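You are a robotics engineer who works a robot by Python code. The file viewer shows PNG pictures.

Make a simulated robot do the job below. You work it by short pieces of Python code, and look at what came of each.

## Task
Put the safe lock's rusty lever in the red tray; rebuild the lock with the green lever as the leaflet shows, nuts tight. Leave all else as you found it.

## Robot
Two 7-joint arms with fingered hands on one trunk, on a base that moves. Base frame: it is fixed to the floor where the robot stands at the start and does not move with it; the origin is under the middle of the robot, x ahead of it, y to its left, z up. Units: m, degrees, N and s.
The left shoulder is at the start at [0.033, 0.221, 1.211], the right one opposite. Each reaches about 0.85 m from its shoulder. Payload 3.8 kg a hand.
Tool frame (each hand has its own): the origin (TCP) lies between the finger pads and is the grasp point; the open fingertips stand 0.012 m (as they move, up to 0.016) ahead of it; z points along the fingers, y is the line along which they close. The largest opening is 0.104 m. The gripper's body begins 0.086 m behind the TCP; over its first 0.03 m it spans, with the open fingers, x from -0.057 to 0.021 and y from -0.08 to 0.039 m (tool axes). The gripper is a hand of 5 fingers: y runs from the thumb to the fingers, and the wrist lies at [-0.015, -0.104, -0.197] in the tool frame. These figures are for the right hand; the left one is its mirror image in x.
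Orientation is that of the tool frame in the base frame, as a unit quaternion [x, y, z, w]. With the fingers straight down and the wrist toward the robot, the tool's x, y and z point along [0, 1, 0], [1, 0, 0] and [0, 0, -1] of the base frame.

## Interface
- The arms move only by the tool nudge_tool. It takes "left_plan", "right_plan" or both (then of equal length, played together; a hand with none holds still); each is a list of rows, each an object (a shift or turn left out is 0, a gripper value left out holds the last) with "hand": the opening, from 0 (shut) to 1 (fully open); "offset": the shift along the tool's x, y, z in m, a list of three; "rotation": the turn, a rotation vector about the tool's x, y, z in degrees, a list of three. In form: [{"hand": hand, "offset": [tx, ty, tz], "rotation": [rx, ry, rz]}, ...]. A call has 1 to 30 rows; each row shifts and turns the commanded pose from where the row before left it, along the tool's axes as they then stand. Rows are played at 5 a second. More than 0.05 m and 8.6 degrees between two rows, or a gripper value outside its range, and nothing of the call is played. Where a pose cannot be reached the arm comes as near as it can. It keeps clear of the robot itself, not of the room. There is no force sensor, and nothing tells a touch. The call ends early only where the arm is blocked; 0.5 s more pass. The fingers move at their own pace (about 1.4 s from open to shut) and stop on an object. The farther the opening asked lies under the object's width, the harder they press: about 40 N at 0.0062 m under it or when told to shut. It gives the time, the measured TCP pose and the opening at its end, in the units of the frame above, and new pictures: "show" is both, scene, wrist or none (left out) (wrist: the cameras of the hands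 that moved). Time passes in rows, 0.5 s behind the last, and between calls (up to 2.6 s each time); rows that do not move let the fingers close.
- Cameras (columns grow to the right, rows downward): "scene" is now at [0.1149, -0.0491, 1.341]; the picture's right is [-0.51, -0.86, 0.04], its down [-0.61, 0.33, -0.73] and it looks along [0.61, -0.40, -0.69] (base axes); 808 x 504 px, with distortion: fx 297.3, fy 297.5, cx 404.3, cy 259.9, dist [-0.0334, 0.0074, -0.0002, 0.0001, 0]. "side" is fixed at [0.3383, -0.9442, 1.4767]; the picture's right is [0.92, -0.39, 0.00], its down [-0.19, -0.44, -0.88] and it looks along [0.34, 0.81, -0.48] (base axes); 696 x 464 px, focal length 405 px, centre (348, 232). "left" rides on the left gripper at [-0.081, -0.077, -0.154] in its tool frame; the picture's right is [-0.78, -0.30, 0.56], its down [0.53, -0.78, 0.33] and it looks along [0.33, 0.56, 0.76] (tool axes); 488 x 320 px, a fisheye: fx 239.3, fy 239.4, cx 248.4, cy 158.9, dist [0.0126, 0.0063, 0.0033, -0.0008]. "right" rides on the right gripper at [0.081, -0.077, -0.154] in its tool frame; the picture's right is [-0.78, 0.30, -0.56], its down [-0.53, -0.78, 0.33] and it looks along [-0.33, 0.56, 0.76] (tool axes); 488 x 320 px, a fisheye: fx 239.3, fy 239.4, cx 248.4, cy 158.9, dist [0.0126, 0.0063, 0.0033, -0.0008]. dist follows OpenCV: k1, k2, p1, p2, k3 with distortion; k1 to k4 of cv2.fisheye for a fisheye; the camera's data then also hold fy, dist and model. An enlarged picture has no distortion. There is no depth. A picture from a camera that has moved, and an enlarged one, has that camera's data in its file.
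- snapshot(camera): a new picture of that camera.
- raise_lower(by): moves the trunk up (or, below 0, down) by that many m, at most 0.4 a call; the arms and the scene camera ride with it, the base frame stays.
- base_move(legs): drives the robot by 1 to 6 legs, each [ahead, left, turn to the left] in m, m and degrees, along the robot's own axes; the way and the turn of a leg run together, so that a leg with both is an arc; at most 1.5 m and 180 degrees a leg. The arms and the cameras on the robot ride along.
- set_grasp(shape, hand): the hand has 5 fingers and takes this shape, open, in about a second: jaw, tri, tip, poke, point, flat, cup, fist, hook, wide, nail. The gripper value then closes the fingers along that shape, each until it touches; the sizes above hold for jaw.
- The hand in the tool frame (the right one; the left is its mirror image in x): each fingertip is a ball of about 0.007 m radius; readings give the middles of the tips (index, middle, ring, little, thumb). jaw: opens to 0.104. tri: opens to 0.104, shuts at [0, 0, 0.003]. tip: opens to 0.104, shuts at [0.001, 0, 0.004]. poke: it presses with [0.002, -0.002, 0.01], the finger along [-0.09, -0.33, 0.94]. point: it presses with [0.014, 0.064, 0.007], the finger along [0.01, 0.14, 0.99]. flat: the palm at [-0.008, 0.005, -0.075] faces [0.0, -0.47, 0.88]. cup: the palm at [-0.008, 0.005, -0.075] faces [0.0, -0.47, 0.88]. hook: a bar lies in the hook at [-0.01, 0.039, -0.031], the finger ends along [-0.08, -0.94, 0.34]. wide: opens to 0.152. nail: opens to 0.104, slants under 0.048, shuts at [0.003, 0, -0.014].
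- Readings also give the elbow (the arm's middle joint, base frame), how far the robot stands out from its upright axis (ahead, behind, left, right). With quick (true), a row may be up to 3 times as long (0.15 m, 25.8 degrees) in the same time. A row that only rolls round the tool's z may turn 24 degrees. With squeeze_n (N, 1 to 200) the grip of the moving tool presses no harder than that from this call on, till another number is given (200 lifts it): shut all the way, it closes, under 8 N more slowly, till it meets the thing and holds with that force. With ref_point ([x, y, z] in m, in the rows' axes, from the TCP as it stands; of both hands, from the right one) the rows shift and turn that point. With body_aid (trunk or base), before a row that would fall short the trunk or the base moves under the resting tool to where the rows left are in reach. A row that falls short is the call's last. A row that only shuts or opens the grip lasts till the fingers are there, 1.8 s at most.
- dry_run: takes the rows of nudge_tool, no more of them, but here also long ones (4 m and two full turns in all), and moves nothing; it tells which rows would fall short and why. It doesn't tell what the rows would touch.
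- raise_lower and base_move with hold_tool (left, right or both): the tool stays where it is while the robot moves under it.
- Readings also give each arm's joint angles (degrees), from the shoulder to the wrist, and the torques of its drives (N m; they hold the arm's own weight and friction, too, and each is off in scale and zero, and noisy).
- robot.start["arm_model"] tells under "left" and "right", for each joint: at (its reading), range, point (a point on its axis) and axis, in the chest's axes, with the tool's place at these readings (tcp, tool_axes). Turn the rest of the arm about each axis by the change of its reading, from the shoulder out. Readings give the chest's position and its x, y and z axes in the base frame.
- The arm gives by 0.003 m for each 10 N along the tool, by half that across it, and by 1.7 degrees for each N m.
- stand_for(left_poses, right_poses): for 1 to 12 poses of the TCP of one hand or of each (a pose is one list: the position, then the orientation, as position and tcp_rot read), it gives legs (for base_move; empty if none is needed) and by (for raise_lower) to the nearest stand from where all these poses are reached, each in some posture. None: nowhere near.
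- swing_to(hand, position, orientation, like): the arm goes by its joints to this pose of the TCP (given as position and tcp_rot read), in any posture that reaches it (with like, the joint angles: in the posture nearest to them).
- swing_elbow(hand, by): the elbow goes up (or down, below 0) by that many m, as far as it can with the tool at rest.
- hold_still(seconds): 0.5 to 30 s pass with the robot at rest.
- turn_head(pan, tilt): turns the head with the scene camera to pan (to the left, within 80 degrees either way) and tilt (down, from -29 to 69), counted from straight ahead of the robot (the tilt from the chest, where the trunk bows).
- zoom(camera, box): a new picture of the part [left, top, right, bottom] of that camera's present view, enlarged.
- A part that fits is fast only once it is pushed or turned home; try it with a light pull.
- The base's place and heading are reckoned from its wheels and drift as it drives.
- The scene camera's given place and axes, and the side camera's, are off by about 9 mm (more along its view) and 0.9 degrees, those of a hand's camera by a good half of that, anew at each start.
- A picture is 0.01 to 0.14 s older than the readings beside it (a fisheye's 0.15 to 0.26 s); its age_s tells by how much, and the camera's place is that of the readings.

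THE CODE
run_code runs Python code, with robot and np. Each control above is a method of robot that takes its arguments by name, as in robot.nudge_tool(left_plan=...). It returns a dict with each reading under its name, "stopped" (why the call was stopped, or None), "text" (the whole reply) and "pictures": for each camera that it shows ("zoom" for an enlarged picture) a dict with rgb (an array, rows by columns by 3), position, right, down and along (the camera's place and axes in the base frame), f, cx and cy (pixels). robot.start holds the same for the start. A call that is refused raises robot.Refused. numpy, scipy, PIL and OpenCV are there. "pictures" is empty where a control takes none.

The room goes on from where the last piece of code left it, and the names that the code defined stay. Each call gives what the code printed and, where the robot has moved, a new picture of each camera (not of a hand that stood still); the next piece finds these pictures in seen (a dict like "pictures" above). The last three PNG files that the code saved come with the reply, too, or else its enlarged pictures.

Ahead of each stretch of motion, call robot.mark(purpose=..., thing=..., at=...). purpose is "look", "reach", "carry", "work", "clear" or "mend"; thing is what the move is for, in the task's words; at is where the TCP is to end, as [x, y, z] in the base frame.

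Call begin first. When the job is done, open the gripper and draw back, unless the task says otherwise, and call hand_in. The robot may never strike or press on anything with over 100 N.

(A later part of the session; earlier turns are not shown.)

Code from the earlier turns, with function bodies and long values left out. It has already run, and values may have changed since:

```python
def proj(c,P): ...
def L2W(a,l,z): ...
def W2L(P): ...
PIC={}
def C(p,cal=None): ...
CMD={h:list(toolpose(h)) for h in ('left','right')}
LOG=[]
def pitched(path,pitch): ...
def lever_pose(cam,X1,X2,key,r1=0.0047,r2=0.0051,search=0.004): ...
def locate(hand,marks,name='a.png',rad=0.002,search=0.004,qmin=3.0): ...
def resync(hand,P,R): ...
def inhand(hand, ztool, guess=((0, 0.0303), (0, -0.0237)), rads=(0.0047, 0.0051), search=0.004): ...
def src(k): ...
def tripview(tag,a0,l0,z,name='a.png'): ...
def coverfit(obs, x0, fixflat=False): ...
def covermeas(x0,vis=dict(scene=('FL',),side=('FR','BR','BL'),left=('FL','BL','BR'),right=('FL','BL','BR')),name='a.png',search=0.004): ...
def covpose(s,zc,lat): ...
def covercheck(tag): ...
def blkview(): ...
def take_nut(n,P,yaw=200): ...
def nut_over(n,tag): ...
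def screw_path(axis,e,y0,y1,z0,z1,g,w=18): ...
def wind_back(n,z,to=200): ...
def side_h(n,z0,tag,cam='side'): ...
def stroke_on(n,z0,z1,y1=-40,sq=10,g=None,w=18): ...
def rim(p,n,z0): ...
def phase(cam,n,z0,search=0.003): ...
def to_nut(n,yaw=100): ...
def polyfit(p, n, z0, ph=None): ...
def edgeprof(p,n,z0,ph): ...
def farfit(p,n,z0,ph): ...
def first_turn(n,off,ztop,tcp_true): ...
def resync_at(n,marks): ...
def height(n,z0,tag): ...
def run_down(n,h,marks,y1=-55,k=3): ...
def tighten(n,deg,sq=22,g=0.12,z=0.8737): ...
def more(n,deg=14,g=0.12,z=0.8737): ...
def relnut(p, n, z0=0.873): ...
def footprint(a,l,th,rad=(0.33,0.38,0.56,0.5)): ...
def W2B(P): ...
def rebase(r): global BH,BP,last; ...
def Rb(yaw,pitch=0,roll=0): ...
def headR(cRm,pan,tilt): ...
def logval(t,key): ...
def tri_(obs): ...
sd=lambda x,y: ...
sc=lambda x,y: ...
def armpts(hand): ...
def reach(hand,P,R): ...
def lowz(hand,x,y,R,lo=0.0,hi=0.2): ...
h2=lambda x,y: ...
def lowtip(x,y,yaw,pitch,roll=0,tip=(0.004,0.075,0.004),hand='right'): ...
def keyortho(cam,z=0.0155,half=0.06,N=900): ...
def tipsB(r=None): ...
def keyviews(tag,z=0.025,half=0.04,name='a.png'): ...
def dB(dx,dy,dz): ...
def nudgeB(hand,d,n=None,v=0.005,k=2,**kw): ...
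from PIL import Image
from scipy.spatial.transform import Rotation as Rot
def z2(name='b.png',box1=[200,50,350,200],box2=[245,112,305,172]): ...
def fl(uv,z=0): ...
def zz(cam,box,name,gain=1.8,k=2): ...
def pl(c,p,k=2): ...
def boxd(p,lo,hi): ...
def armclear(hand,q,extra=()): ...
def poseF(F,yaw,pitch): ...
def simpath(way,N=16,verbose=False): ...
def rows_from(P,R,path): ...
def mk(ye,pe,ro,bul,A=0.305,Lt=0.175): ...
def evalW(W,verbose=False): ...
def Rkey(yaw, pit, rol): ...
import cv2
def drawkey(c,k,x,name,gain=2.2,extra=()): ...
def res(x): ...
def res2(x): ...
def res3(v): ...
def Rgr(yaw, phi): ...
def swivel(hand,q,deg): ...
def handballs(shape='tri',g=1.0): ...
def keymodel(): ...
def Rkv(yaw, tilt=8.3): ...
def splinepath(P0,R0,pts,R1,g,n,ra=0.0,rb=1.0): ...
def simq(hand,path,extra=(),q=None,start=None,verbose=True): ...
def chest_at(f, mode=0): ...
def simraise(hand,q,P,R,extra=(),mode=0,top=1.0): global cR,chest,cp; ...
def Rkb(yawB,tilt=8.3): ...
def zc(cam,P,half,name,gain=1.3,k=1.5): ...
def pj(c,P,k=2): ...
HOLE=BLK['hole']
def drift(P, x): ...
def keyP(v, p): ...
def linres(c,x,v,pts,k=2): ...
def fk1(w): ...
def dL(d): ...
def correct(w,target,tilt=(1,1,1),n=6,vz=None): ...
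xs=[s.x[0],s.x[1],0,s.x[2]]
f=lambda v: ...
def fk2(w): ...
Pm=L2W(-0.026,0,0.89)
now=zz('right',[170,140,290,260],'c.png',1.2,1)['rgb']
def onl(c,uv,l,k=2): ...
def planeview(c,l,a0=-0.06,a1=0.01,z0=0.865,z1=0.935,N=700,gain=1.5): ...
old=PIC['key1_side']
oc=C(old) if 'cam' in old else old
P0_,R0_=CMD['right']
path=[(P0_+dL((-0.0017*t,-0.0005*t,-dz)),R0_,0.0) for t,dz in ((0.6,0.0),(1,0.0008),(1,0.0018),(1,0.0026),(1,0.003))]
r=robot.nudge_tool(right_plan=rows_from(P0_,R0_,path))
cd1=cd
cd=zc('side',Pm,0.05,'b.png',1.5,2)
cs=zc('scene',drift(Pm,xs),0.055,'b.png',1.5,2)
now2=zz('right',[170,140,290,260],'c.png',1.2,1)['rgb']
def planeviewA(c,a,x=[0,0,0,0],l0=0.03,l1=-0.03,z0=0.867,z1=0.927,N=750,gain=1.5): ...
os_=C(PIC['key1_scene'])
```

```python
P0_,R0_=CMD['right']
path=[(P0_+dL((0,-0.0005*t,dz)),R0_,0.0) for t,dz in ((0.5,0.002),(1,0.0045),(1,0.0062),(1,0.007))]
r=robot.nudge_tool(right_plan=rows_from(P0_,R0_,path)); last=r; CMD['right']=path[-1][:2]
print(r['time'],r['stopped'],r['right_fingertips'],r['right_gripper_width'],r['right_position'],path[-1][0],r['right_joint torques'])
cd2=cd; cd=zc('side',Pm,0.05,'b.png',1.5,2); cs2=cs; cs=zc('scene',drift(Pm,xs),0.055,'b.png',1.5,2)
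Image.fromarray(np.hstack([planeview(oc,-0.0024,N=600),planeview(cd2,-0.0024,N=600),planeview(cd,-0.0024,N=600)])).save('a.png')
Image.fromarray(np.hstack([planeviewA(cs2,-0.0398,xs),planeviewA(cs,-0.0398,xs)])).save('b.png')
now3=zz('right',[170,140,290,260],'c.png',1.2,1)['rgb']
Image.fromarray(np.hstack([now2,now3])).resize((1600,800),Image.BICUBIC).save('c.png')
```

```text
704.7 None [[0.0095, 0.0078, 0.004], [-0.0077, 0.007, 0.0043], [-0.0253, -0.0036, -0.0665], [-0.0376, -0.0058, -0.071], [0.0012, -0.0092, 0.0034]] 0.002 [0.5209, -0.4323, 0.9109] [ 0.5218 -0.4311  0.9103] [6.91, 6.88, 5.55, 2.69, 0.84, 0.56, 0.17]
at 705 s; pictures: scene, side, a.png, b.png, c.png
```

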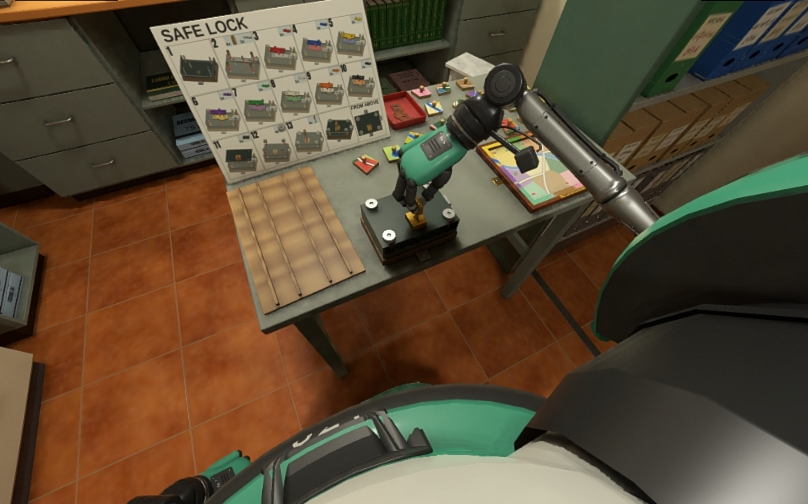

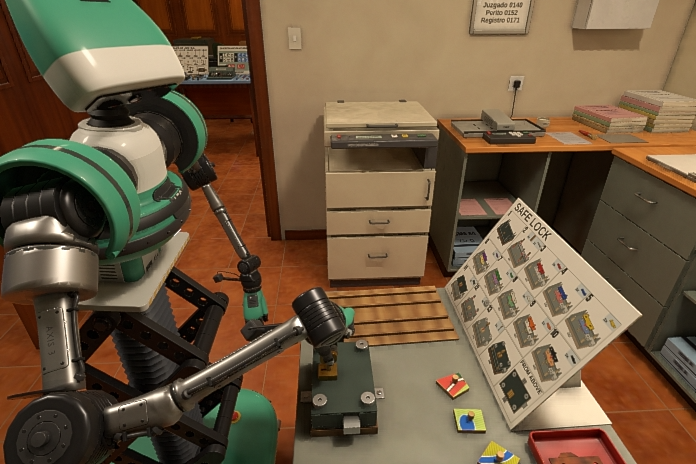

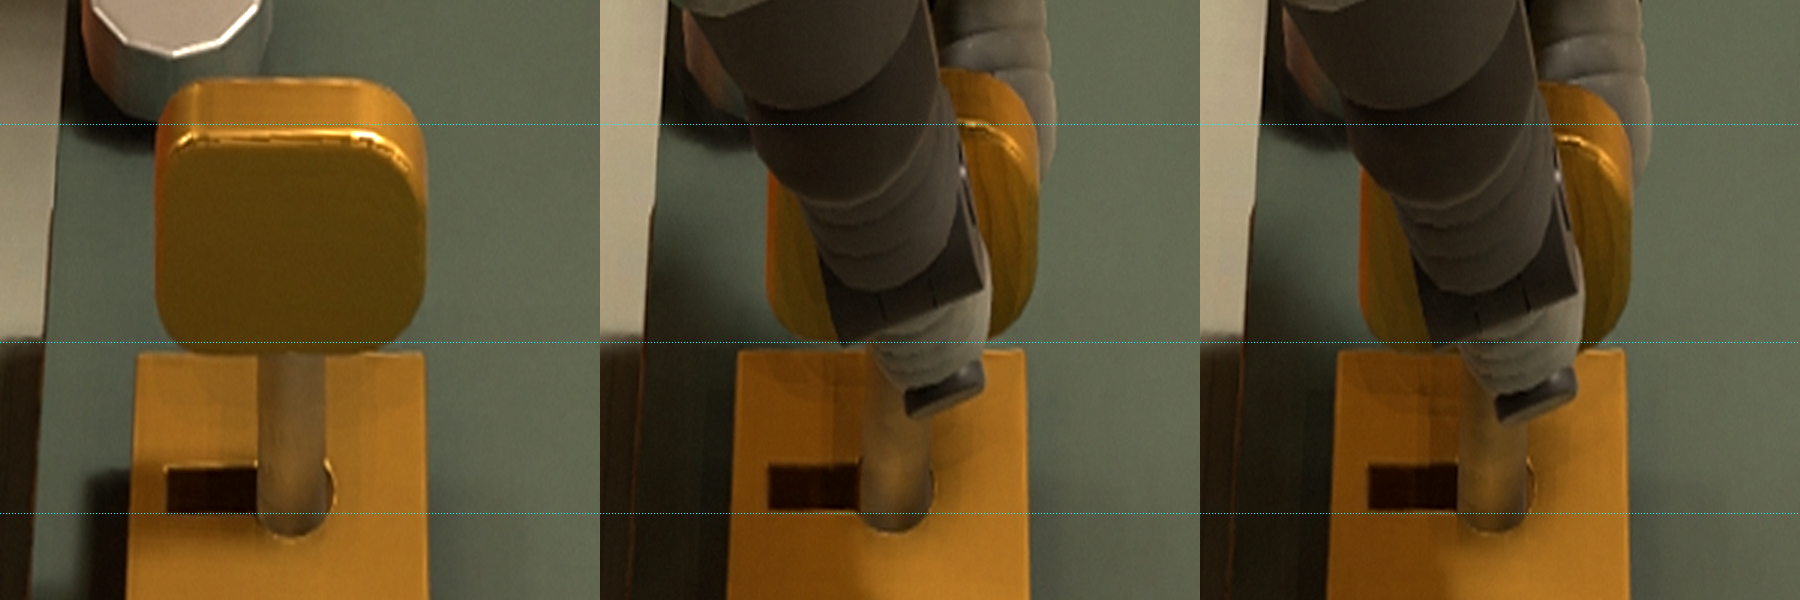

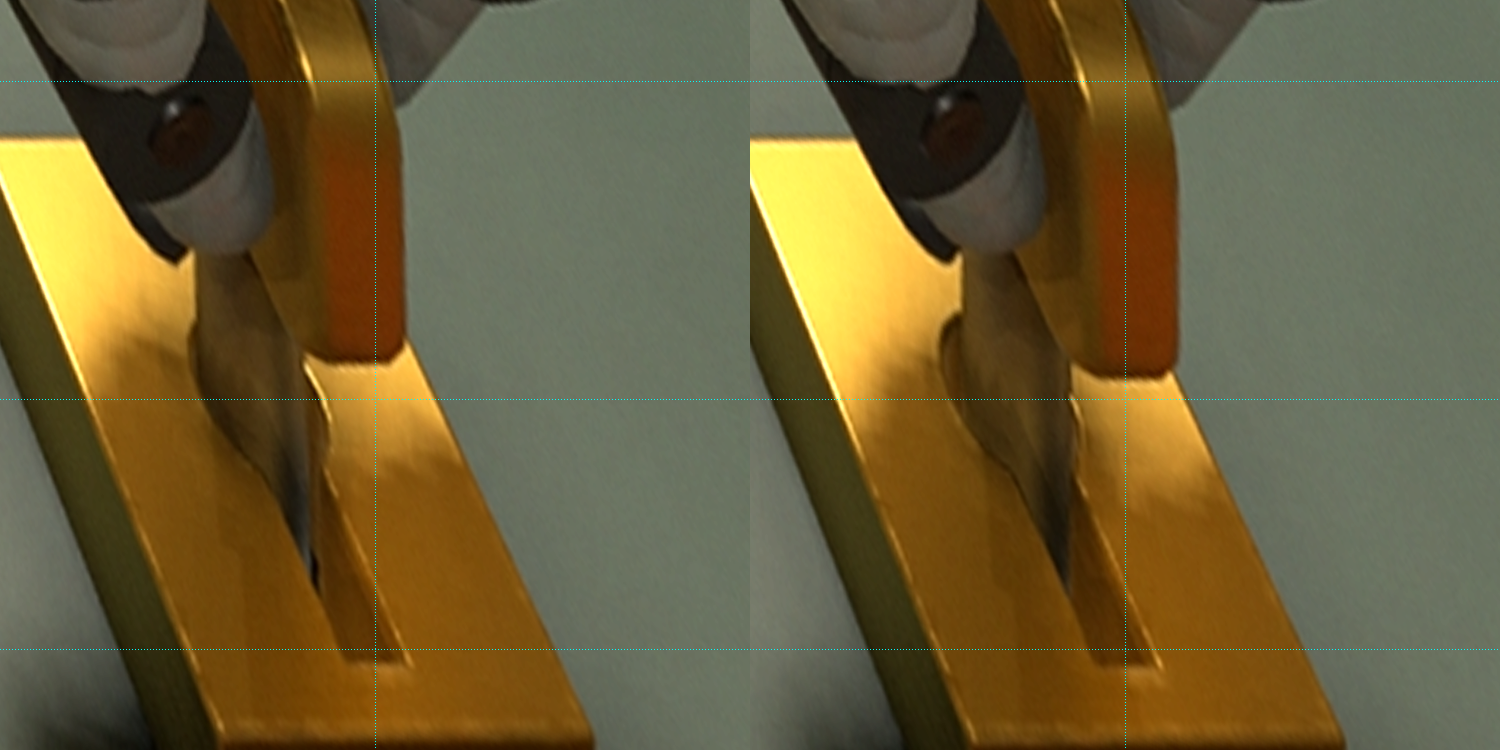

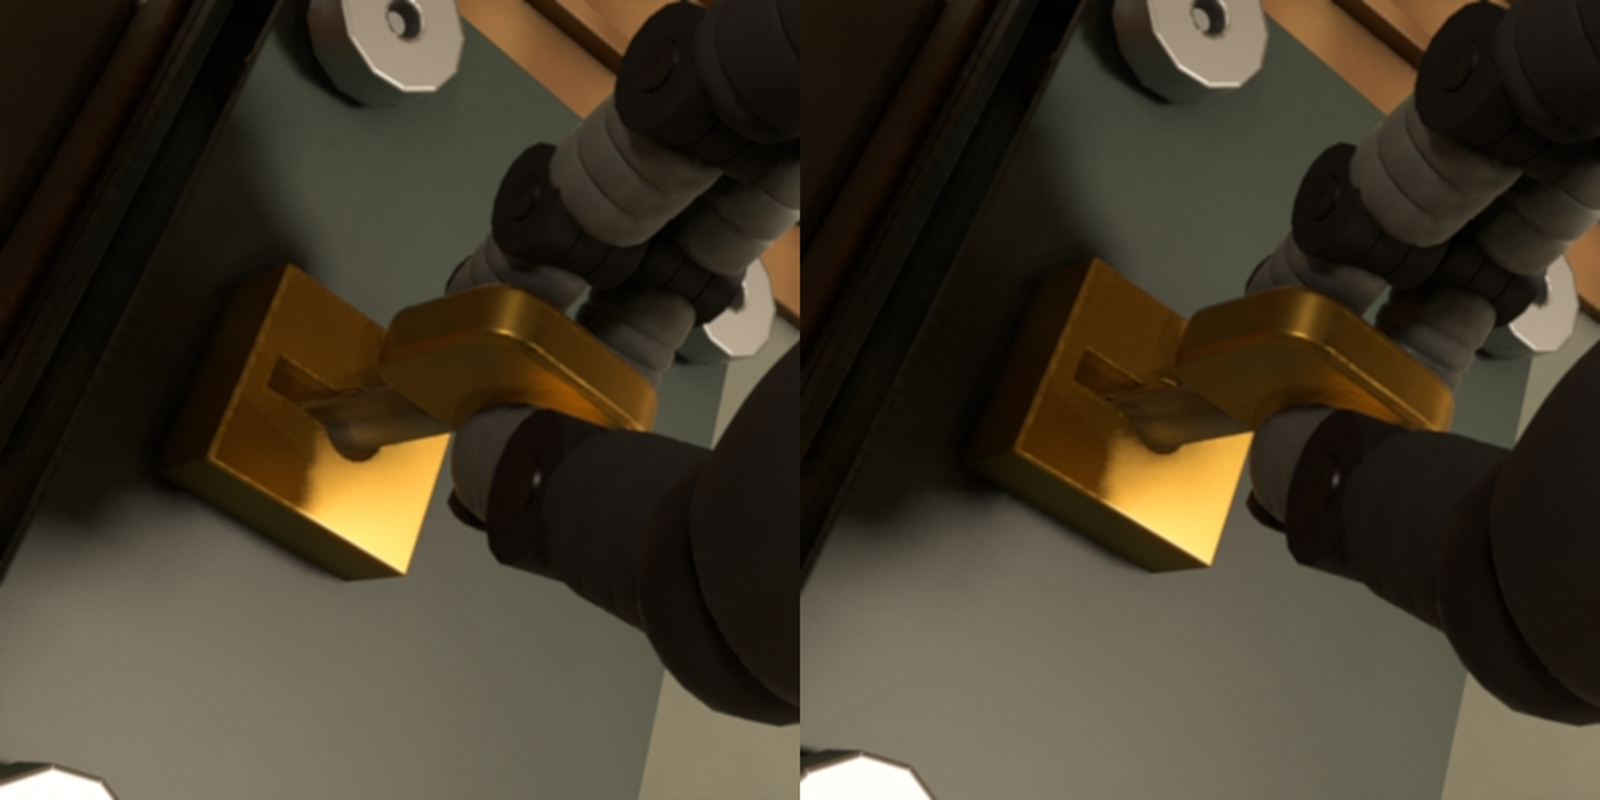

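```python
P0_,R0_=CMD['right']
path=[(P0_+dL((0,0,dz)),R0_,0.0) for dz in (0.001,0.002)]
r=robot.nudge_tool(right_plan=rows_from(P0_,R0_,path)); last=r; CMD['right']=path[-1][:2]
print(r['time'],r['stopped'],r['right_fingertips'],r['right_gripper_width'],r['right_position'],path[-1][0],r['right_joint torques'])
cd3=cd; cd=zc('side',Pm,0.05,'b.png',1.5,2); cs3=cs; cs=zc('scene',drift(Pm,xs),0.055,'b.png',1.5,2)
Image.fromarray(np.hstack([planeview(oc,-0.0024,N=600),planeview(cd3,-0.0024,N=600),planeview(cd,-0.0024,N=600)])).save('a.png')
Image.fromarray(np.hstack([planeviewA(cs3,-0.0398,xs),planeviewA(cs,-0.0398,xs)])).save('b.png')
```

```text
705.5 None [[0.0106, 0.0082, 0.0043], [-0.0095, 0.0078, 0.004], [-0.0253, -0.0036, -0.0665], [-0.0376, -0.0058, -0.071], [0.0012, -0.0092, 0.0034]] 0.0014 [0.5199, -0.4307, 0.9113] [ 0.5218 -0.4311  0.9123] [6.93, 6.97, 5.49, 2.66, 0.8, 0.5, 0.15]
at 705 s; pictures: scene, side, a.png, b.png
```

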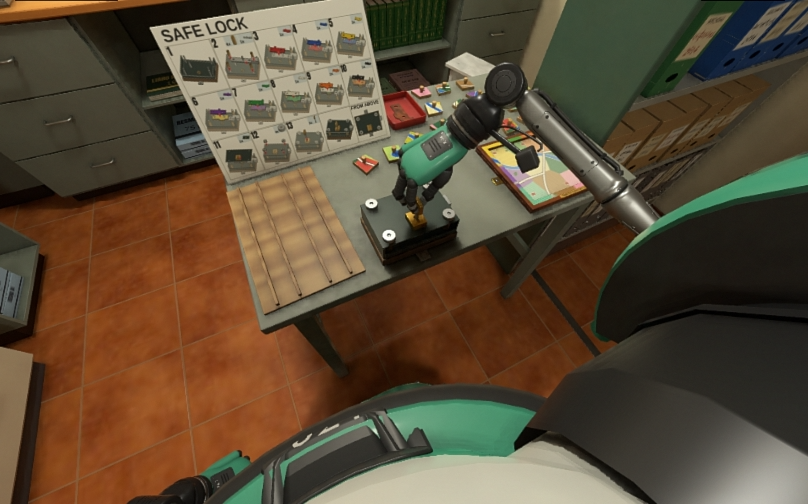

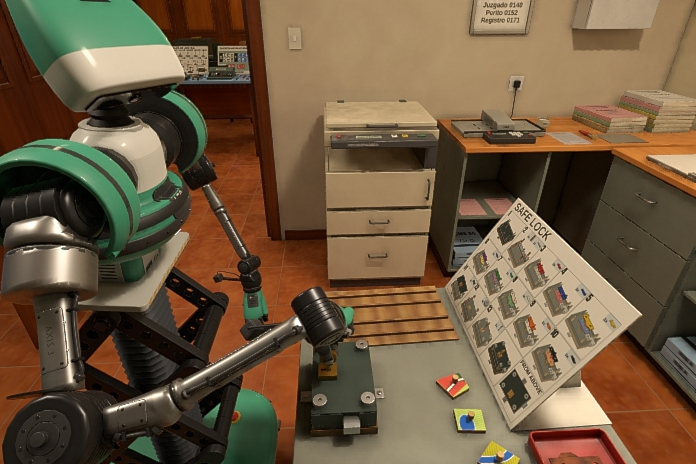

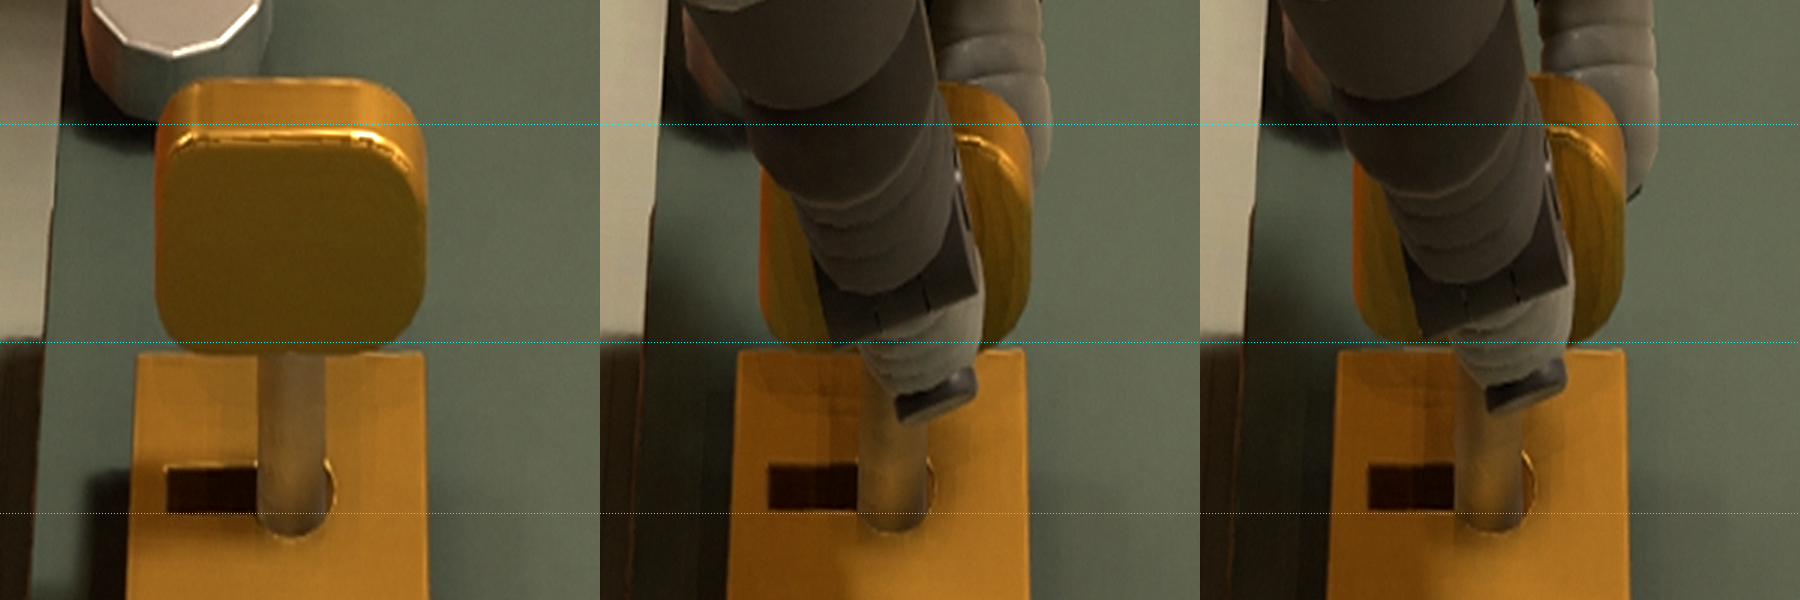

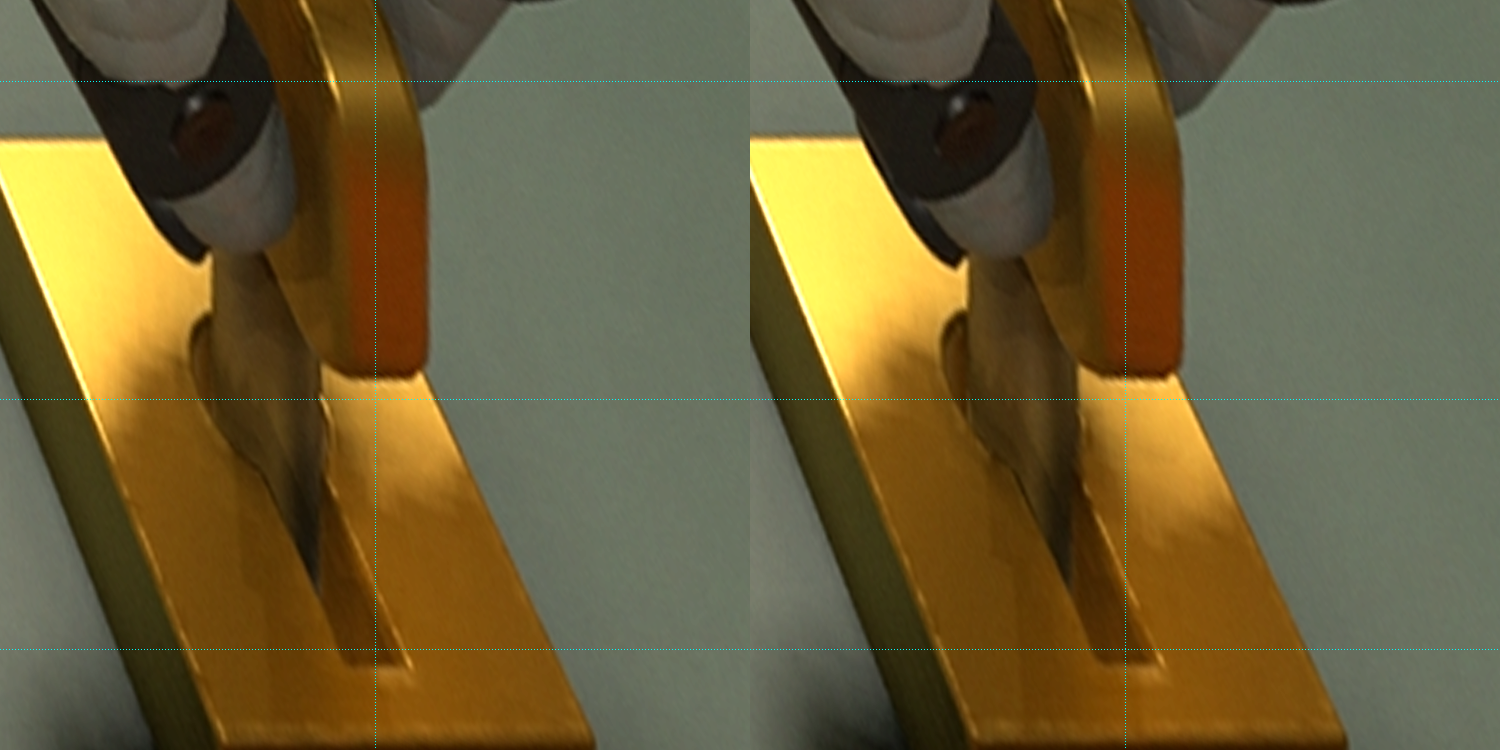

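```python
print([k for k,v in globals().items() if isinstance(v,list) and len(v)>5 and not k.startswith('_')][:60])
print([k for k in PIC if 'key' in k or 'leaf' in k])
zz('scene',[290,105,390,165],'a.png',1.1,2)
zz('side',[470,295,545,375],'b.png',1.1,2)
ims=[np.array(Image.fromarray(np.clip(PIC[k]['rgb']*1.3,0,255).astype(np.uint8)).resize((600,420))) for k in ['key1_left','tip2_left','keyheld0_left','keyheld0_side','keyheld0_scene','keyheld1_side']]
Image.fromarray(np.vstack([np.hstack(ims[:3]),np.hstack(ims[3:])])).save('c.png')
```

```text
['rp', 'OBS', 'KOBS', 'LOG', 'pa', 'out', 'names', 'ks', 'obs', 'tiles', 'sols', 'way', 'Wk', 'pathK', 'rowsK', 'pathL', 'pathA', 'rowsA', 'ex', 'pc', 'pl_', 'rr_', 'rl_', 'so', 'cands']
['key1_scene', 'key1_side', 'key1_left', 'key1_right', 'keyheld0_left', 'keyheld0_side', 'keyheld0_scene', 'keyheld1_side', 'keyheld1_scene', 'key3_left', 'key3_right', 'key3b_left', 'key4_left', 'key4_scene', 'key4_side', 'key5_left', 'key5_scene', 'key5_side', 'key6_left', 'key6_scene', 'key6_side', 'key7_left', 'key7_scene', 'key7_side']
at 705 s; pictures: a.png, b.png, c.png
```

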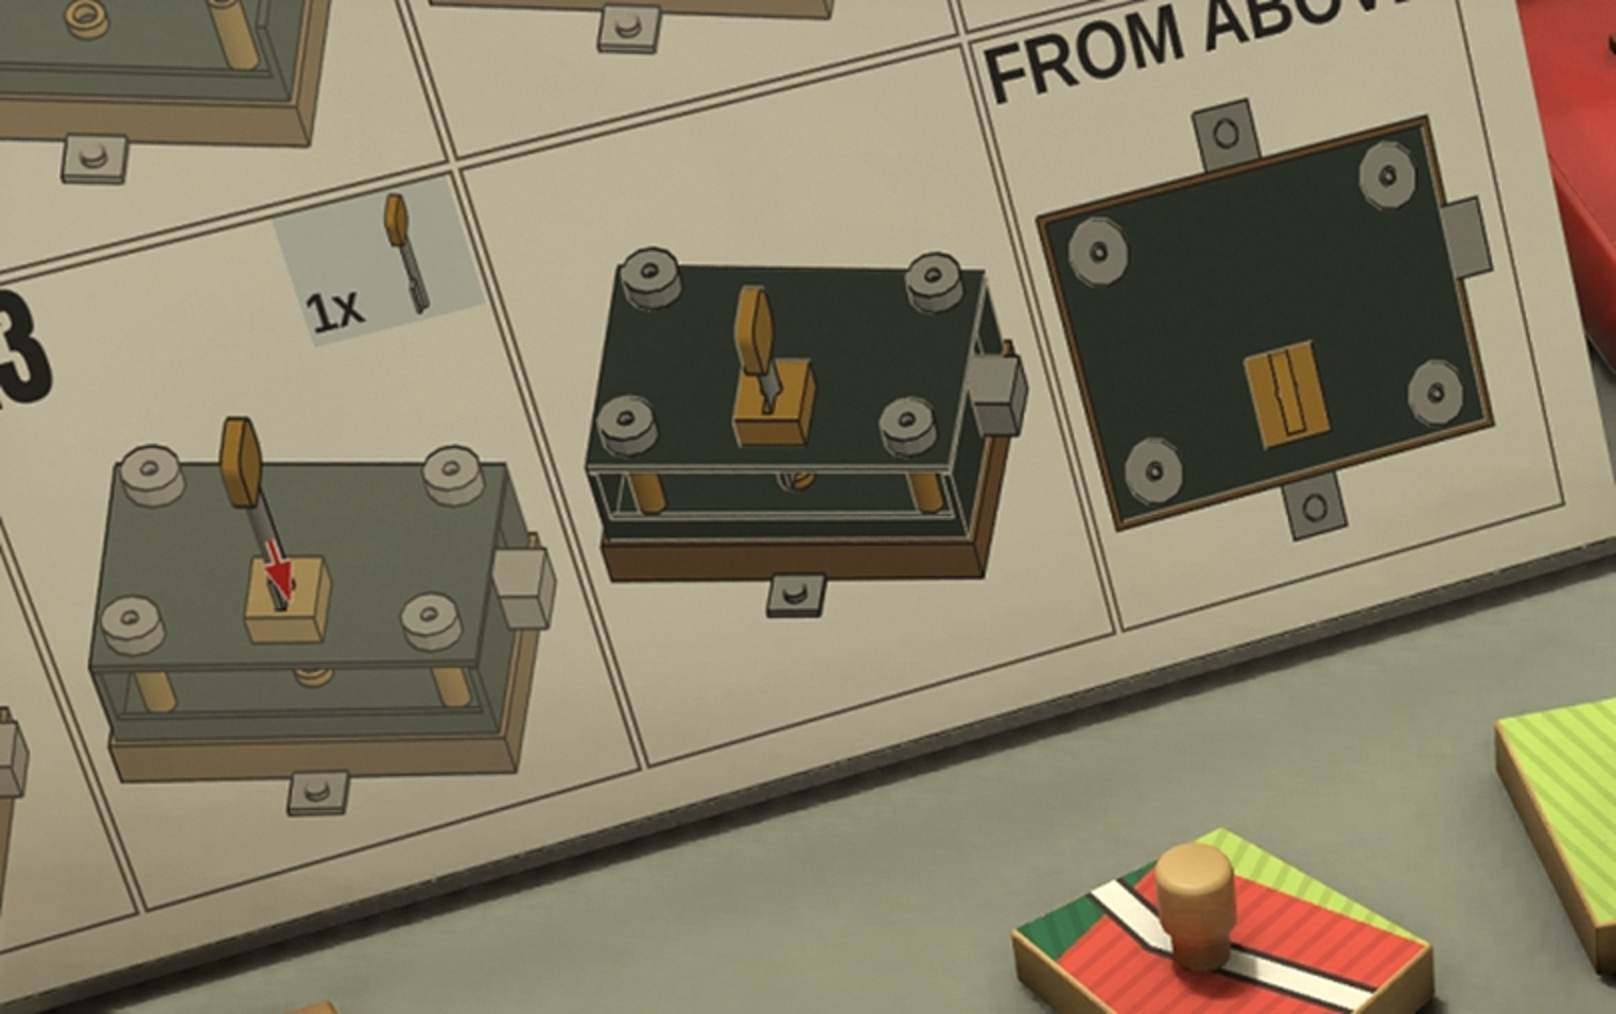

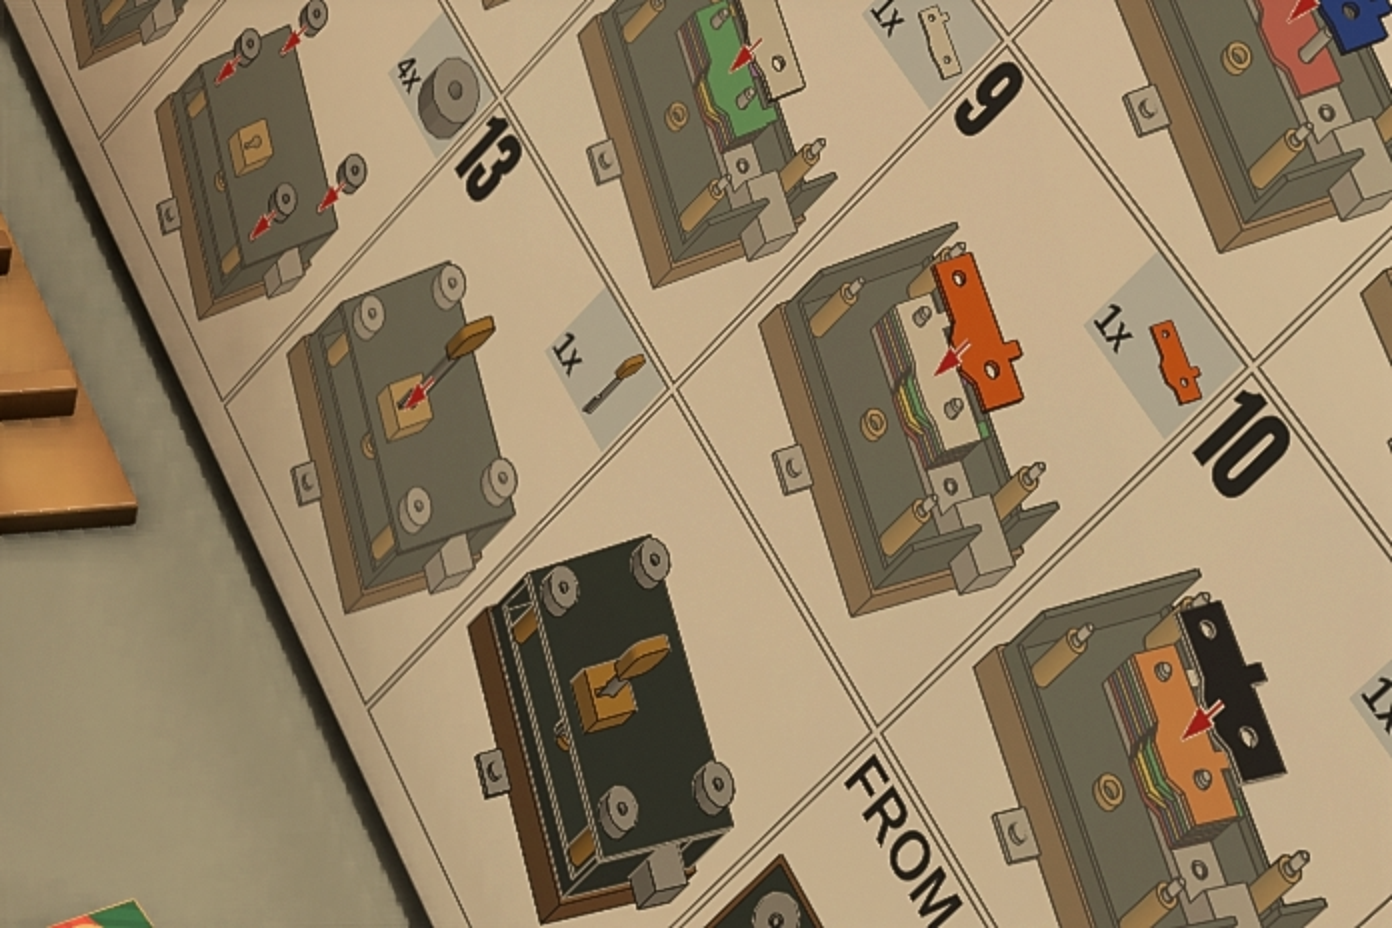

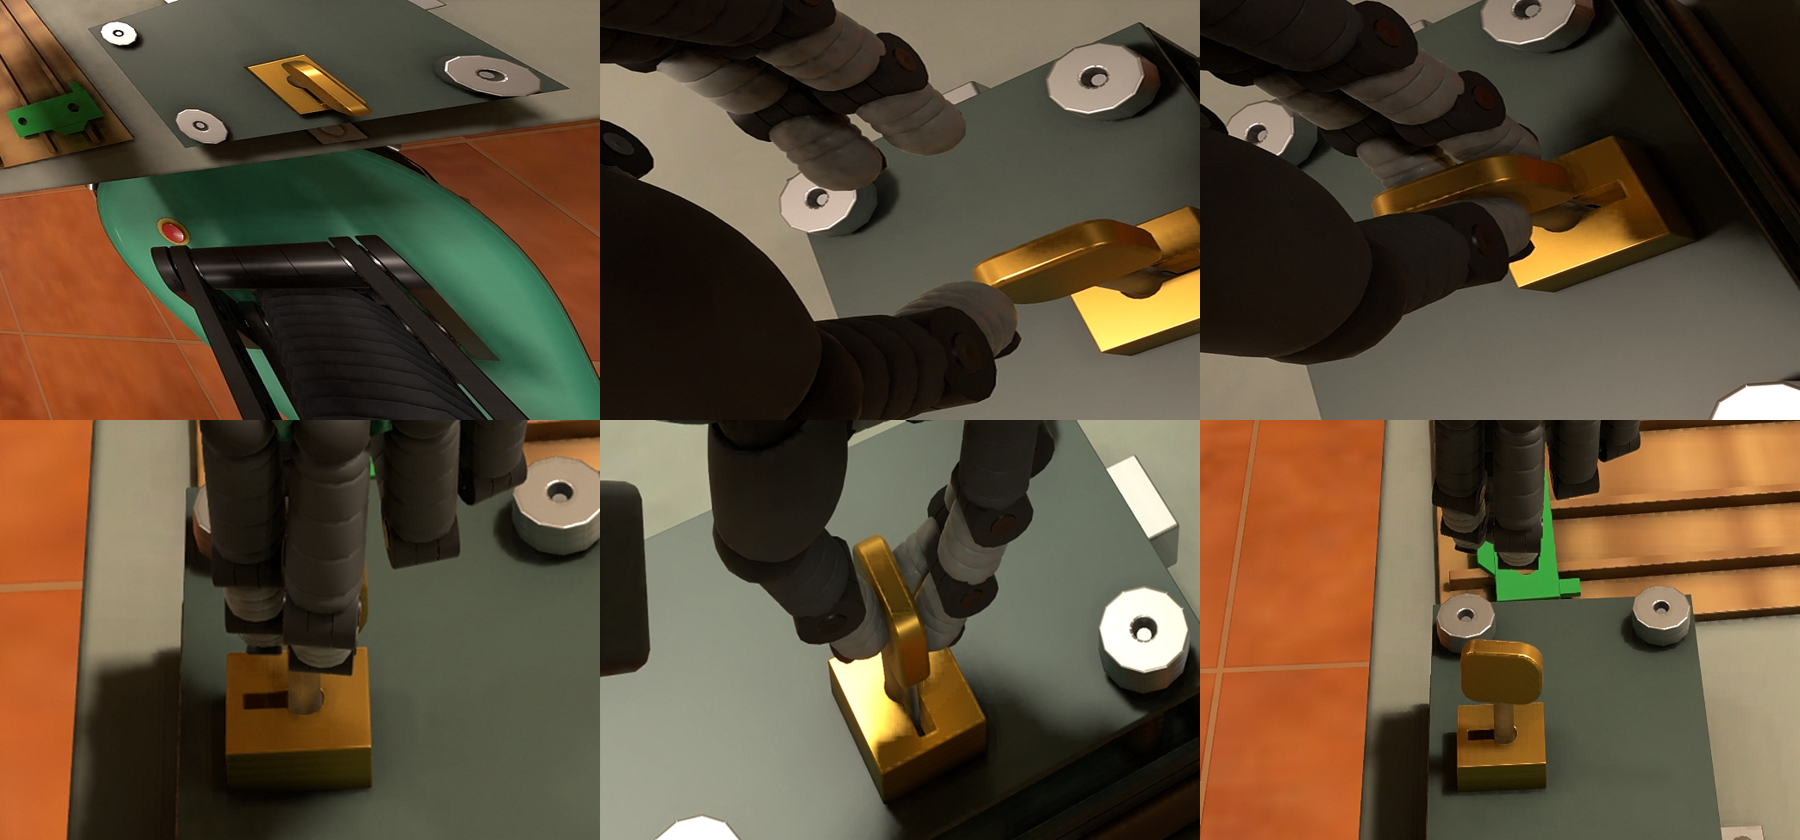

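```python
print(len(LOG), type(LOG[0]))
for i,e in enumerate(LOG[:16]):
    if isinstance(e,dict):
        print(i,{k:e[k] for k in e if k in('time','left_position','left_gripper_width','left_joint torques','stopped')},[e['left_fingertips'][j] for j in (0,1,4)] if 'left_fingertips' in e else '')
    else: print(i,str(e)[:500])
```

```text
ft_tcp_rot: [0.986, -0.167, -0.001, -0.002]
left_gripper_width: 0.0337
left_shape: tri
left_fingertips: [[-0.0089, 0.0226, 0.003], [0.0083, 0.0237, 0.003], [0.0256, -0.0066, -0.0556], [0.0359, -0.0084, -0.0623], [0.0, -0.0203, 0.0029]]
left_joint angles: [55.7, 6.6, -57.3, 93.9, 63.3, -79.5, -21.4]
left_joint torques: [11.05, -2.96, 8.91, 4.65, 0.34, 0.72, 0.01]
left_elbow: [0.5173, -0.0311, 1.0377]
right_position: [0.3105, -0.6411, 0.9666]
rig
1 time: 10.1
left_position: [0.5094, -0.4311, 0.9128]
left_tcp_rot: [0.986, -0.167, -0.001, -0.001]
left_gripper_width: 0.0013
left_shape: tri
left_fingertips: [[-0.0075, 0.0067, 0.0043], [0.0077, 0.0074, 0.0039], [0.0233, -0.0068, -0.061], [0.0358, -0.0071, -0.0673], [0.0002, -0.0099, 0.0027]]
left_joint angles: [51.8, 7.8, -59.5, 92.5, 61.1, -75.1, -24.2]
left_joint torques: [11.04, -3.04, 8.69, 4.45, 0.01, 0.34, -0.08]
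left_elbow: [0.5067, -0.024, 1.0227]
right_position: [0.3103, -0.6414, 0.966
2 time: 12.3
left_position: [0.5096, -0.4311, 0.9805]
left_tcp_rot: [0.986, -0.167, -0.001, 0.0]
left_gripper_width: 0.0
left_shape: tri
left_fingertips: [[-0.0094, 0.001, 0.0028], [0.0091, 0.0039, 0.0017], [0.025, -0.0037, -0.0657], [0.0373, -0.0067, -0.0715], [0.0013, -0.0018, -0.0004]]
left_joint angles: [57.5, 6.0, -55.9, 95.1, 64.2, -81.9, -19.6]
left_joint torques: [11.7, -3.43, 8.66, 4.02, 0.46, 0.6, -0.1]
left_elbow: [0.5212, -0.0367, 1.0475]
right_position: [0.3106, -0.6411, 0.9665]
right
3 time: 16.8
left_position: [0.5091, -0.4329, 0.9093]
left_tcp_rot: [0.986, -0.167, -0.001, 0.0]
left_gripper_width: 0.0016
left_shape: tri
left_fingertips: [[-0.0085, 0.0069, 0.0041], [0.0088, 0.0061, 0.0028], [0.024, -0.0066, -0.0618], [0.0364, -0.007, -0.0667], [-0.0001, -0.011, 0.002]]
left_joint angles: [51.5, 7.3, -59.6, 91.8, 60.7, -74.7, -24.5]
left_joint torques: [11.46, -2.89, 8.9, 5.1, 0.32, 0.52, -0.11]
left_elbow: [0.5069, -0.026, 1.0244]
right_position: [0.3105, -0.6412, 0.9665]
righ
4 time: 17.8
left_position: [0.5088, -0.4342, 0.9148]
left_tcp_rot: [0.986, -0.168, 0.0, -0.001]
left_gripper_width: 0.0015
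left_shape: tri
left_fingertips: [[-0.0085, 0.0069, 0.0041], [0.0088, 0.0061, 0.0028], [0.0258, -0.0053, -0.0658], [0.0369, -0.0051, -0.0699], [0.0004, -0.0098, 0.002]]
left_joint angles: [52.0, 7.2, -59.4, 92.1, 60.9, -75.3, -24.1]
left_joint torques: [11.86, -3.86, 9.03, 4.85, 0.28, 0.58, 0.01]
left_elbow: [0.506, -0.0247, 1.0249]
right_position: [0.3105, -0.6412, 0.9665]
r
5 time: 19.0
left_position: [0.5079, -0.4351, 0.9279]
left_tcp_rot: [0.986, -0.166, -0.001, -0.001]
left_gripper_width: 0.0015
left_shape: tri
left_fingertips: [[-0.0085, 0.0069, 0.0041], [0.0088, 0.0061, 0.0028], [0.0258, -0.0053, -0.0658], [0.0369, -0.0051, -0.0699], [0.0004, -0.0098, 0.002]]
left_joint angles: [53.2, 6.6, -58.7, 92.6, 61.4, -76.8, -23.0]
left_joint torques: [11.98, -3.88, 8.95, 4.54, 0.46, 0.63, -0.09]
left_elbow: [0.5076, -0.0327, 1.0305]
right_position: [0.3105, -0.6411, 0.96
6 time: 21.2
left_position: [0.508, -0.4346, 0.9705]
left_tcp_rot: [0.986, -0.166, 0.0, -0.002]
left_gripper_width: 0.0018
left_shape: tri
left_fingertips: [[-0.0085, 0.0069, 0.0041], [0.0092, 0.0056, 0.0046], [0.0258, -0.0053, -0.0658], [0.0369, -0.0051, -0.0699], [0.0004, -0.0098, 0.002]]
left_joint angles: [56.7, 5.6, -56.5, 94.4, 63.4, -81.1, -20.0]
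left_joint torques: [11.67, -3.78, 9.01, 4.7, 0.42, 0.79, 0.0]
left_elbow: [0.5183, -0.0429, 1.0426]
right_position: [0.3106, -0.6412, 0.9665]
rig
7 time: 26.3
left_position: [0.6447, -0.0342, 0.9909]
left_tcp_rot: [0.986, -0.167, 0.0, -0.001]
left_gripper_width: 0.0012
left_shape: tri
left_fingertips: [[-0.0085, 0.0069, 0.0041], [0.0081, 0.0064, 0.0041], [0.025, -0.0031, -0.0661], [0.0369, -0.0051, -0.0699], [0.0004, -0.0098, 0.002]]
left_joint angles: [26.9, 65.6, -14.4, 109.9, 104.4, -88.9, -60.2]
left_joint torques: [8.48, 6.59, 10.48, 2.68, 0.97, 0.38, 0.0]
left_elbow: [0.4488, 0.263, 1.1044]
right_position: [0.5505, -0.5152, 0.9156]
ri
8 time: 29.4
left_position: [0.6444, -0.0341, 0.9912]
left_tcp_rot: [0.986, -0.167, 0.0, -0.001]
left_gripper_width: 0.0002
left_shape: tri
left_fingertips: [[-0.0041, -0.0126, -0.0025], [0.01, -0.0147, -0.0067], [0.025, -0.0031, -0.0661], [0.0369, -0.0051, -0.0699], [-0.0006, 0.026, -0.0138]]
left_joint angles: [26.9, 65.6, -14.4, 110.0, 104.4, -88.9, -60.2]
left_joint torques: [8.18, 6.97, 10.45, 2.3, 0.83, 0.33, -0.04]
left_elbow: [0.4488, 0.263, 1.1044]
right_position: [0.5532, -0.5147, 0.8723
9 time: 33.1
left_position: [0.644, -0.0345, 0.9899]
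left_tcp_rot: [0.986, -0.166, 0.0, -0.002]
left_gripper_width: 0.0516
left_shape: tri
left_fingertips: [[-0.0087, 0.0327, 0.0041], [0.0084, 0.0329, 0.004], [0.0251, -0.007, -0.0554], [0.0361, -0.0086, -0.0615], [0.0, -0.0334, 0.0029]]
left_joint angles: [27.3, 65.6, -14.2, 109.9, 104.6, -89.2, -60.1]
left_joint torques: [8.12, 6.53, 9.79, 2.51, 0.83, 0.27, -0.1]
left_elbow: [0.4472, 0.2586, 1.101]
right_position: [0.5486, -0.5206, 0.8739]
right_
10 time: 36.1
left_position: [0.6443, -0.0342, 0.989]
left_tcp_rot: [0.986, -0.166, 0.0, -0.001]
left_gripper_width: 0.0516
left_shape: tri
left_fingertips: [[-0.0087, 0.0327, 0.0041], [0.0084, 0.0329, 0.004], [0.0251, -0.007, -0.0554], [0.0361, -0.0086, -0.0615], [0.0, -0.0334, 0.0029]]
left_joint angles: [26.6, 65.5, -14.4, 109.7, 104.3, -88.8, -60.5]
left_joint torques: [8.34, 7.46, 10.24, 2.86, 0.98, 0.24, 0.01]
left_elbow: [0.444, 0.2582, 1.1058]
right_position: [0.5401, -0.5138, 0.9679]
right
11 time: 40.4
left_position: [0.6442, -0.0342, 0.9895]
left_tcp_rot: [0.986, -0.166, 0.0, -0.001]
left_gripper_width: 0.0516
left_shape: tri
left_fingertips: [[-0.0087, 0.0327, 0.0041], [0.0084, 0.0329, 0.004], [0.0251, -0.007, -0.0554], [0.0361, -0.0086, -0.0615], [0.0, -0.0334, 0.0029]]
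left_joint angles: [26.9, 65.6, -14.2, 109.9, 104.5, -89.0, -60.3]
left_joint torques: [7.72, 6.88, 10.24, 2.4, 0.86, 0.33, -0.05]
left_elbow: [0.4473, 0.26, 1.103]
right_position: [0.5511, -0.5163, 0.9603]
right_
12 time: 43.4
left_position: [0.644, -0.034, 0.9894]
left_tcp_rot: [0.986, -0.166, 0.0, -0.001]
left_gripper_width: 0.0516
left_shape: tri
left_fingertips: [[-0.0087, 0.0327, 0.0041], [0.0084, 0.0329, 0.004], [0.0251, -0.007, -0.0554], [0.0358, -0.0078, -0.0612], [0.0, -0.0334, 0.0029]]
left_joint angles: [26.8, 65.6, -14.3, 109.9, 104.5, -88.9, -60.3]
left_joint torques: [8.2, 7.12, 10.13, 2.5, 0.89, 0.31, -0.06]
left_elbow: [0.4473, 0.26, 1.103]
right_position: [0.5523, -0.515, 0.873]
right_tcp_r
13 time: 46.4
left_position: [0.6445, -0.0342, 0.9888]
left_tcp_rot: [0.986, -0.166, -0.001, -0.001]
left_gripper_width: 0.0516
left_shape: tri
left_fingertips: [[-0.0087, 0.0327, 0.0041], [0.0084, 0.0329, 0.004], [0.0251, -0.007, -0.0554], [0.0363, -0.0087, -0.0618], [0.0, -0.0334, 0.0029]]
left_joint angles: [26.8, 65.6, -14.3, 109.8, 104.4, -88.9, -60.4]
left_joint torques: [8.49, 7.49, 10.64, 3.08, 1.08, 0.24, -0.03]
left_elbow: [0.4473, 0.26, 1.103]
right_position: [0.5532, -0.5154, 0.8725]
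ri
14 time: 50.1
left_position: [0.6442, -0.0341, 0.9894]
left_tcp_rot: [0.986, -0.168, -0.001, -0.001]
left_gripper_width: 0.0516
left_shape: tri
left_fingertips: [[-0.0087, 0.0327, 0.0041], [0.0084, 0.0329, 0.004], [0.0251, -0.007, -0.0554], [0.0359, -0.0084, -0.0612], [0.0, -0.0334, 0.0029]]
left_joint angles: [26.8, 65.6, -14.3, 109.8, 104.4, -88.9, -60.4]
left_joint torques: [8.23, 7.46, 10.42, 2.63, 0.96, 0.3, -0.03]
left_elbow: [0.4473, 0.26, 1.103]
right_position: [0.5538, -0.5147, 0.8725]
rig
15 time: 54.6
left_position: [0.6443, -0.0342, 0.9893]
left_tcp_rot: [0.986, -0.168, -0.001, -0.001]
left_gripper_width: 0.0516
left_shape: tri
left_fingertips: [[-0.0087, 0.0327, 0.0041], [0.0084, 0.0329, 0.004], [0.0251, -0.007, -0.0554], [0.0359, -0.0084, -0.0612], [0.0, -0.0334, 0.0029]]
left_joint angles: [26.9, 65.7, -14.2, 109.9, 104.5, -89.0, -60.3]
left_joint torques: [8.29, 7.35, 10.45, 2.85, 0.98, 0.27, 0.0]
left_elbow: [0.4434, 0.2592, 1.1047]
right_position: [0.5529, -0.515, 0.874]
rig
at 705 s; pictures: none, as the robot has not moved
```

```python
ims=[planeview(C(PIC[k]),-0.0024,a0=-0.055,a1=0.005,z0=0.868,z1=0.948,N=480) for k in ['key1_side','keyheld1_side','key4_side','key5_side']]
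Image.fromarray(np.hstack(ims)).save('a.png')
ims=[planeviewA(C(PIC[k]),-0.041,l0=0.035,l1=-0.035,z0=0.868,z1=0.938,N=400) for k in ['key1_scene','keyheld0_scene','keyheld1_scene','key4_scene','key5_scene']]
Image.fromarray(np.hstack(ims)).save('b.png')
ims=[np.array(Image.fromarray(np.clip(PIC[k]['rgb']*1.3,0,255).astype(np.uint8)).resize((640,420))) for k in ['keyheld0_left','key3_left','key3b_left','key4_left','key5_left','key6_left']]
Image.fromarray(np.vstack([np.hstack(ims[:3]),np.hstack(ims[3:])])).save('c.png')
```

```text
at 705 s; pictures: a.png, b.png, c.png
```

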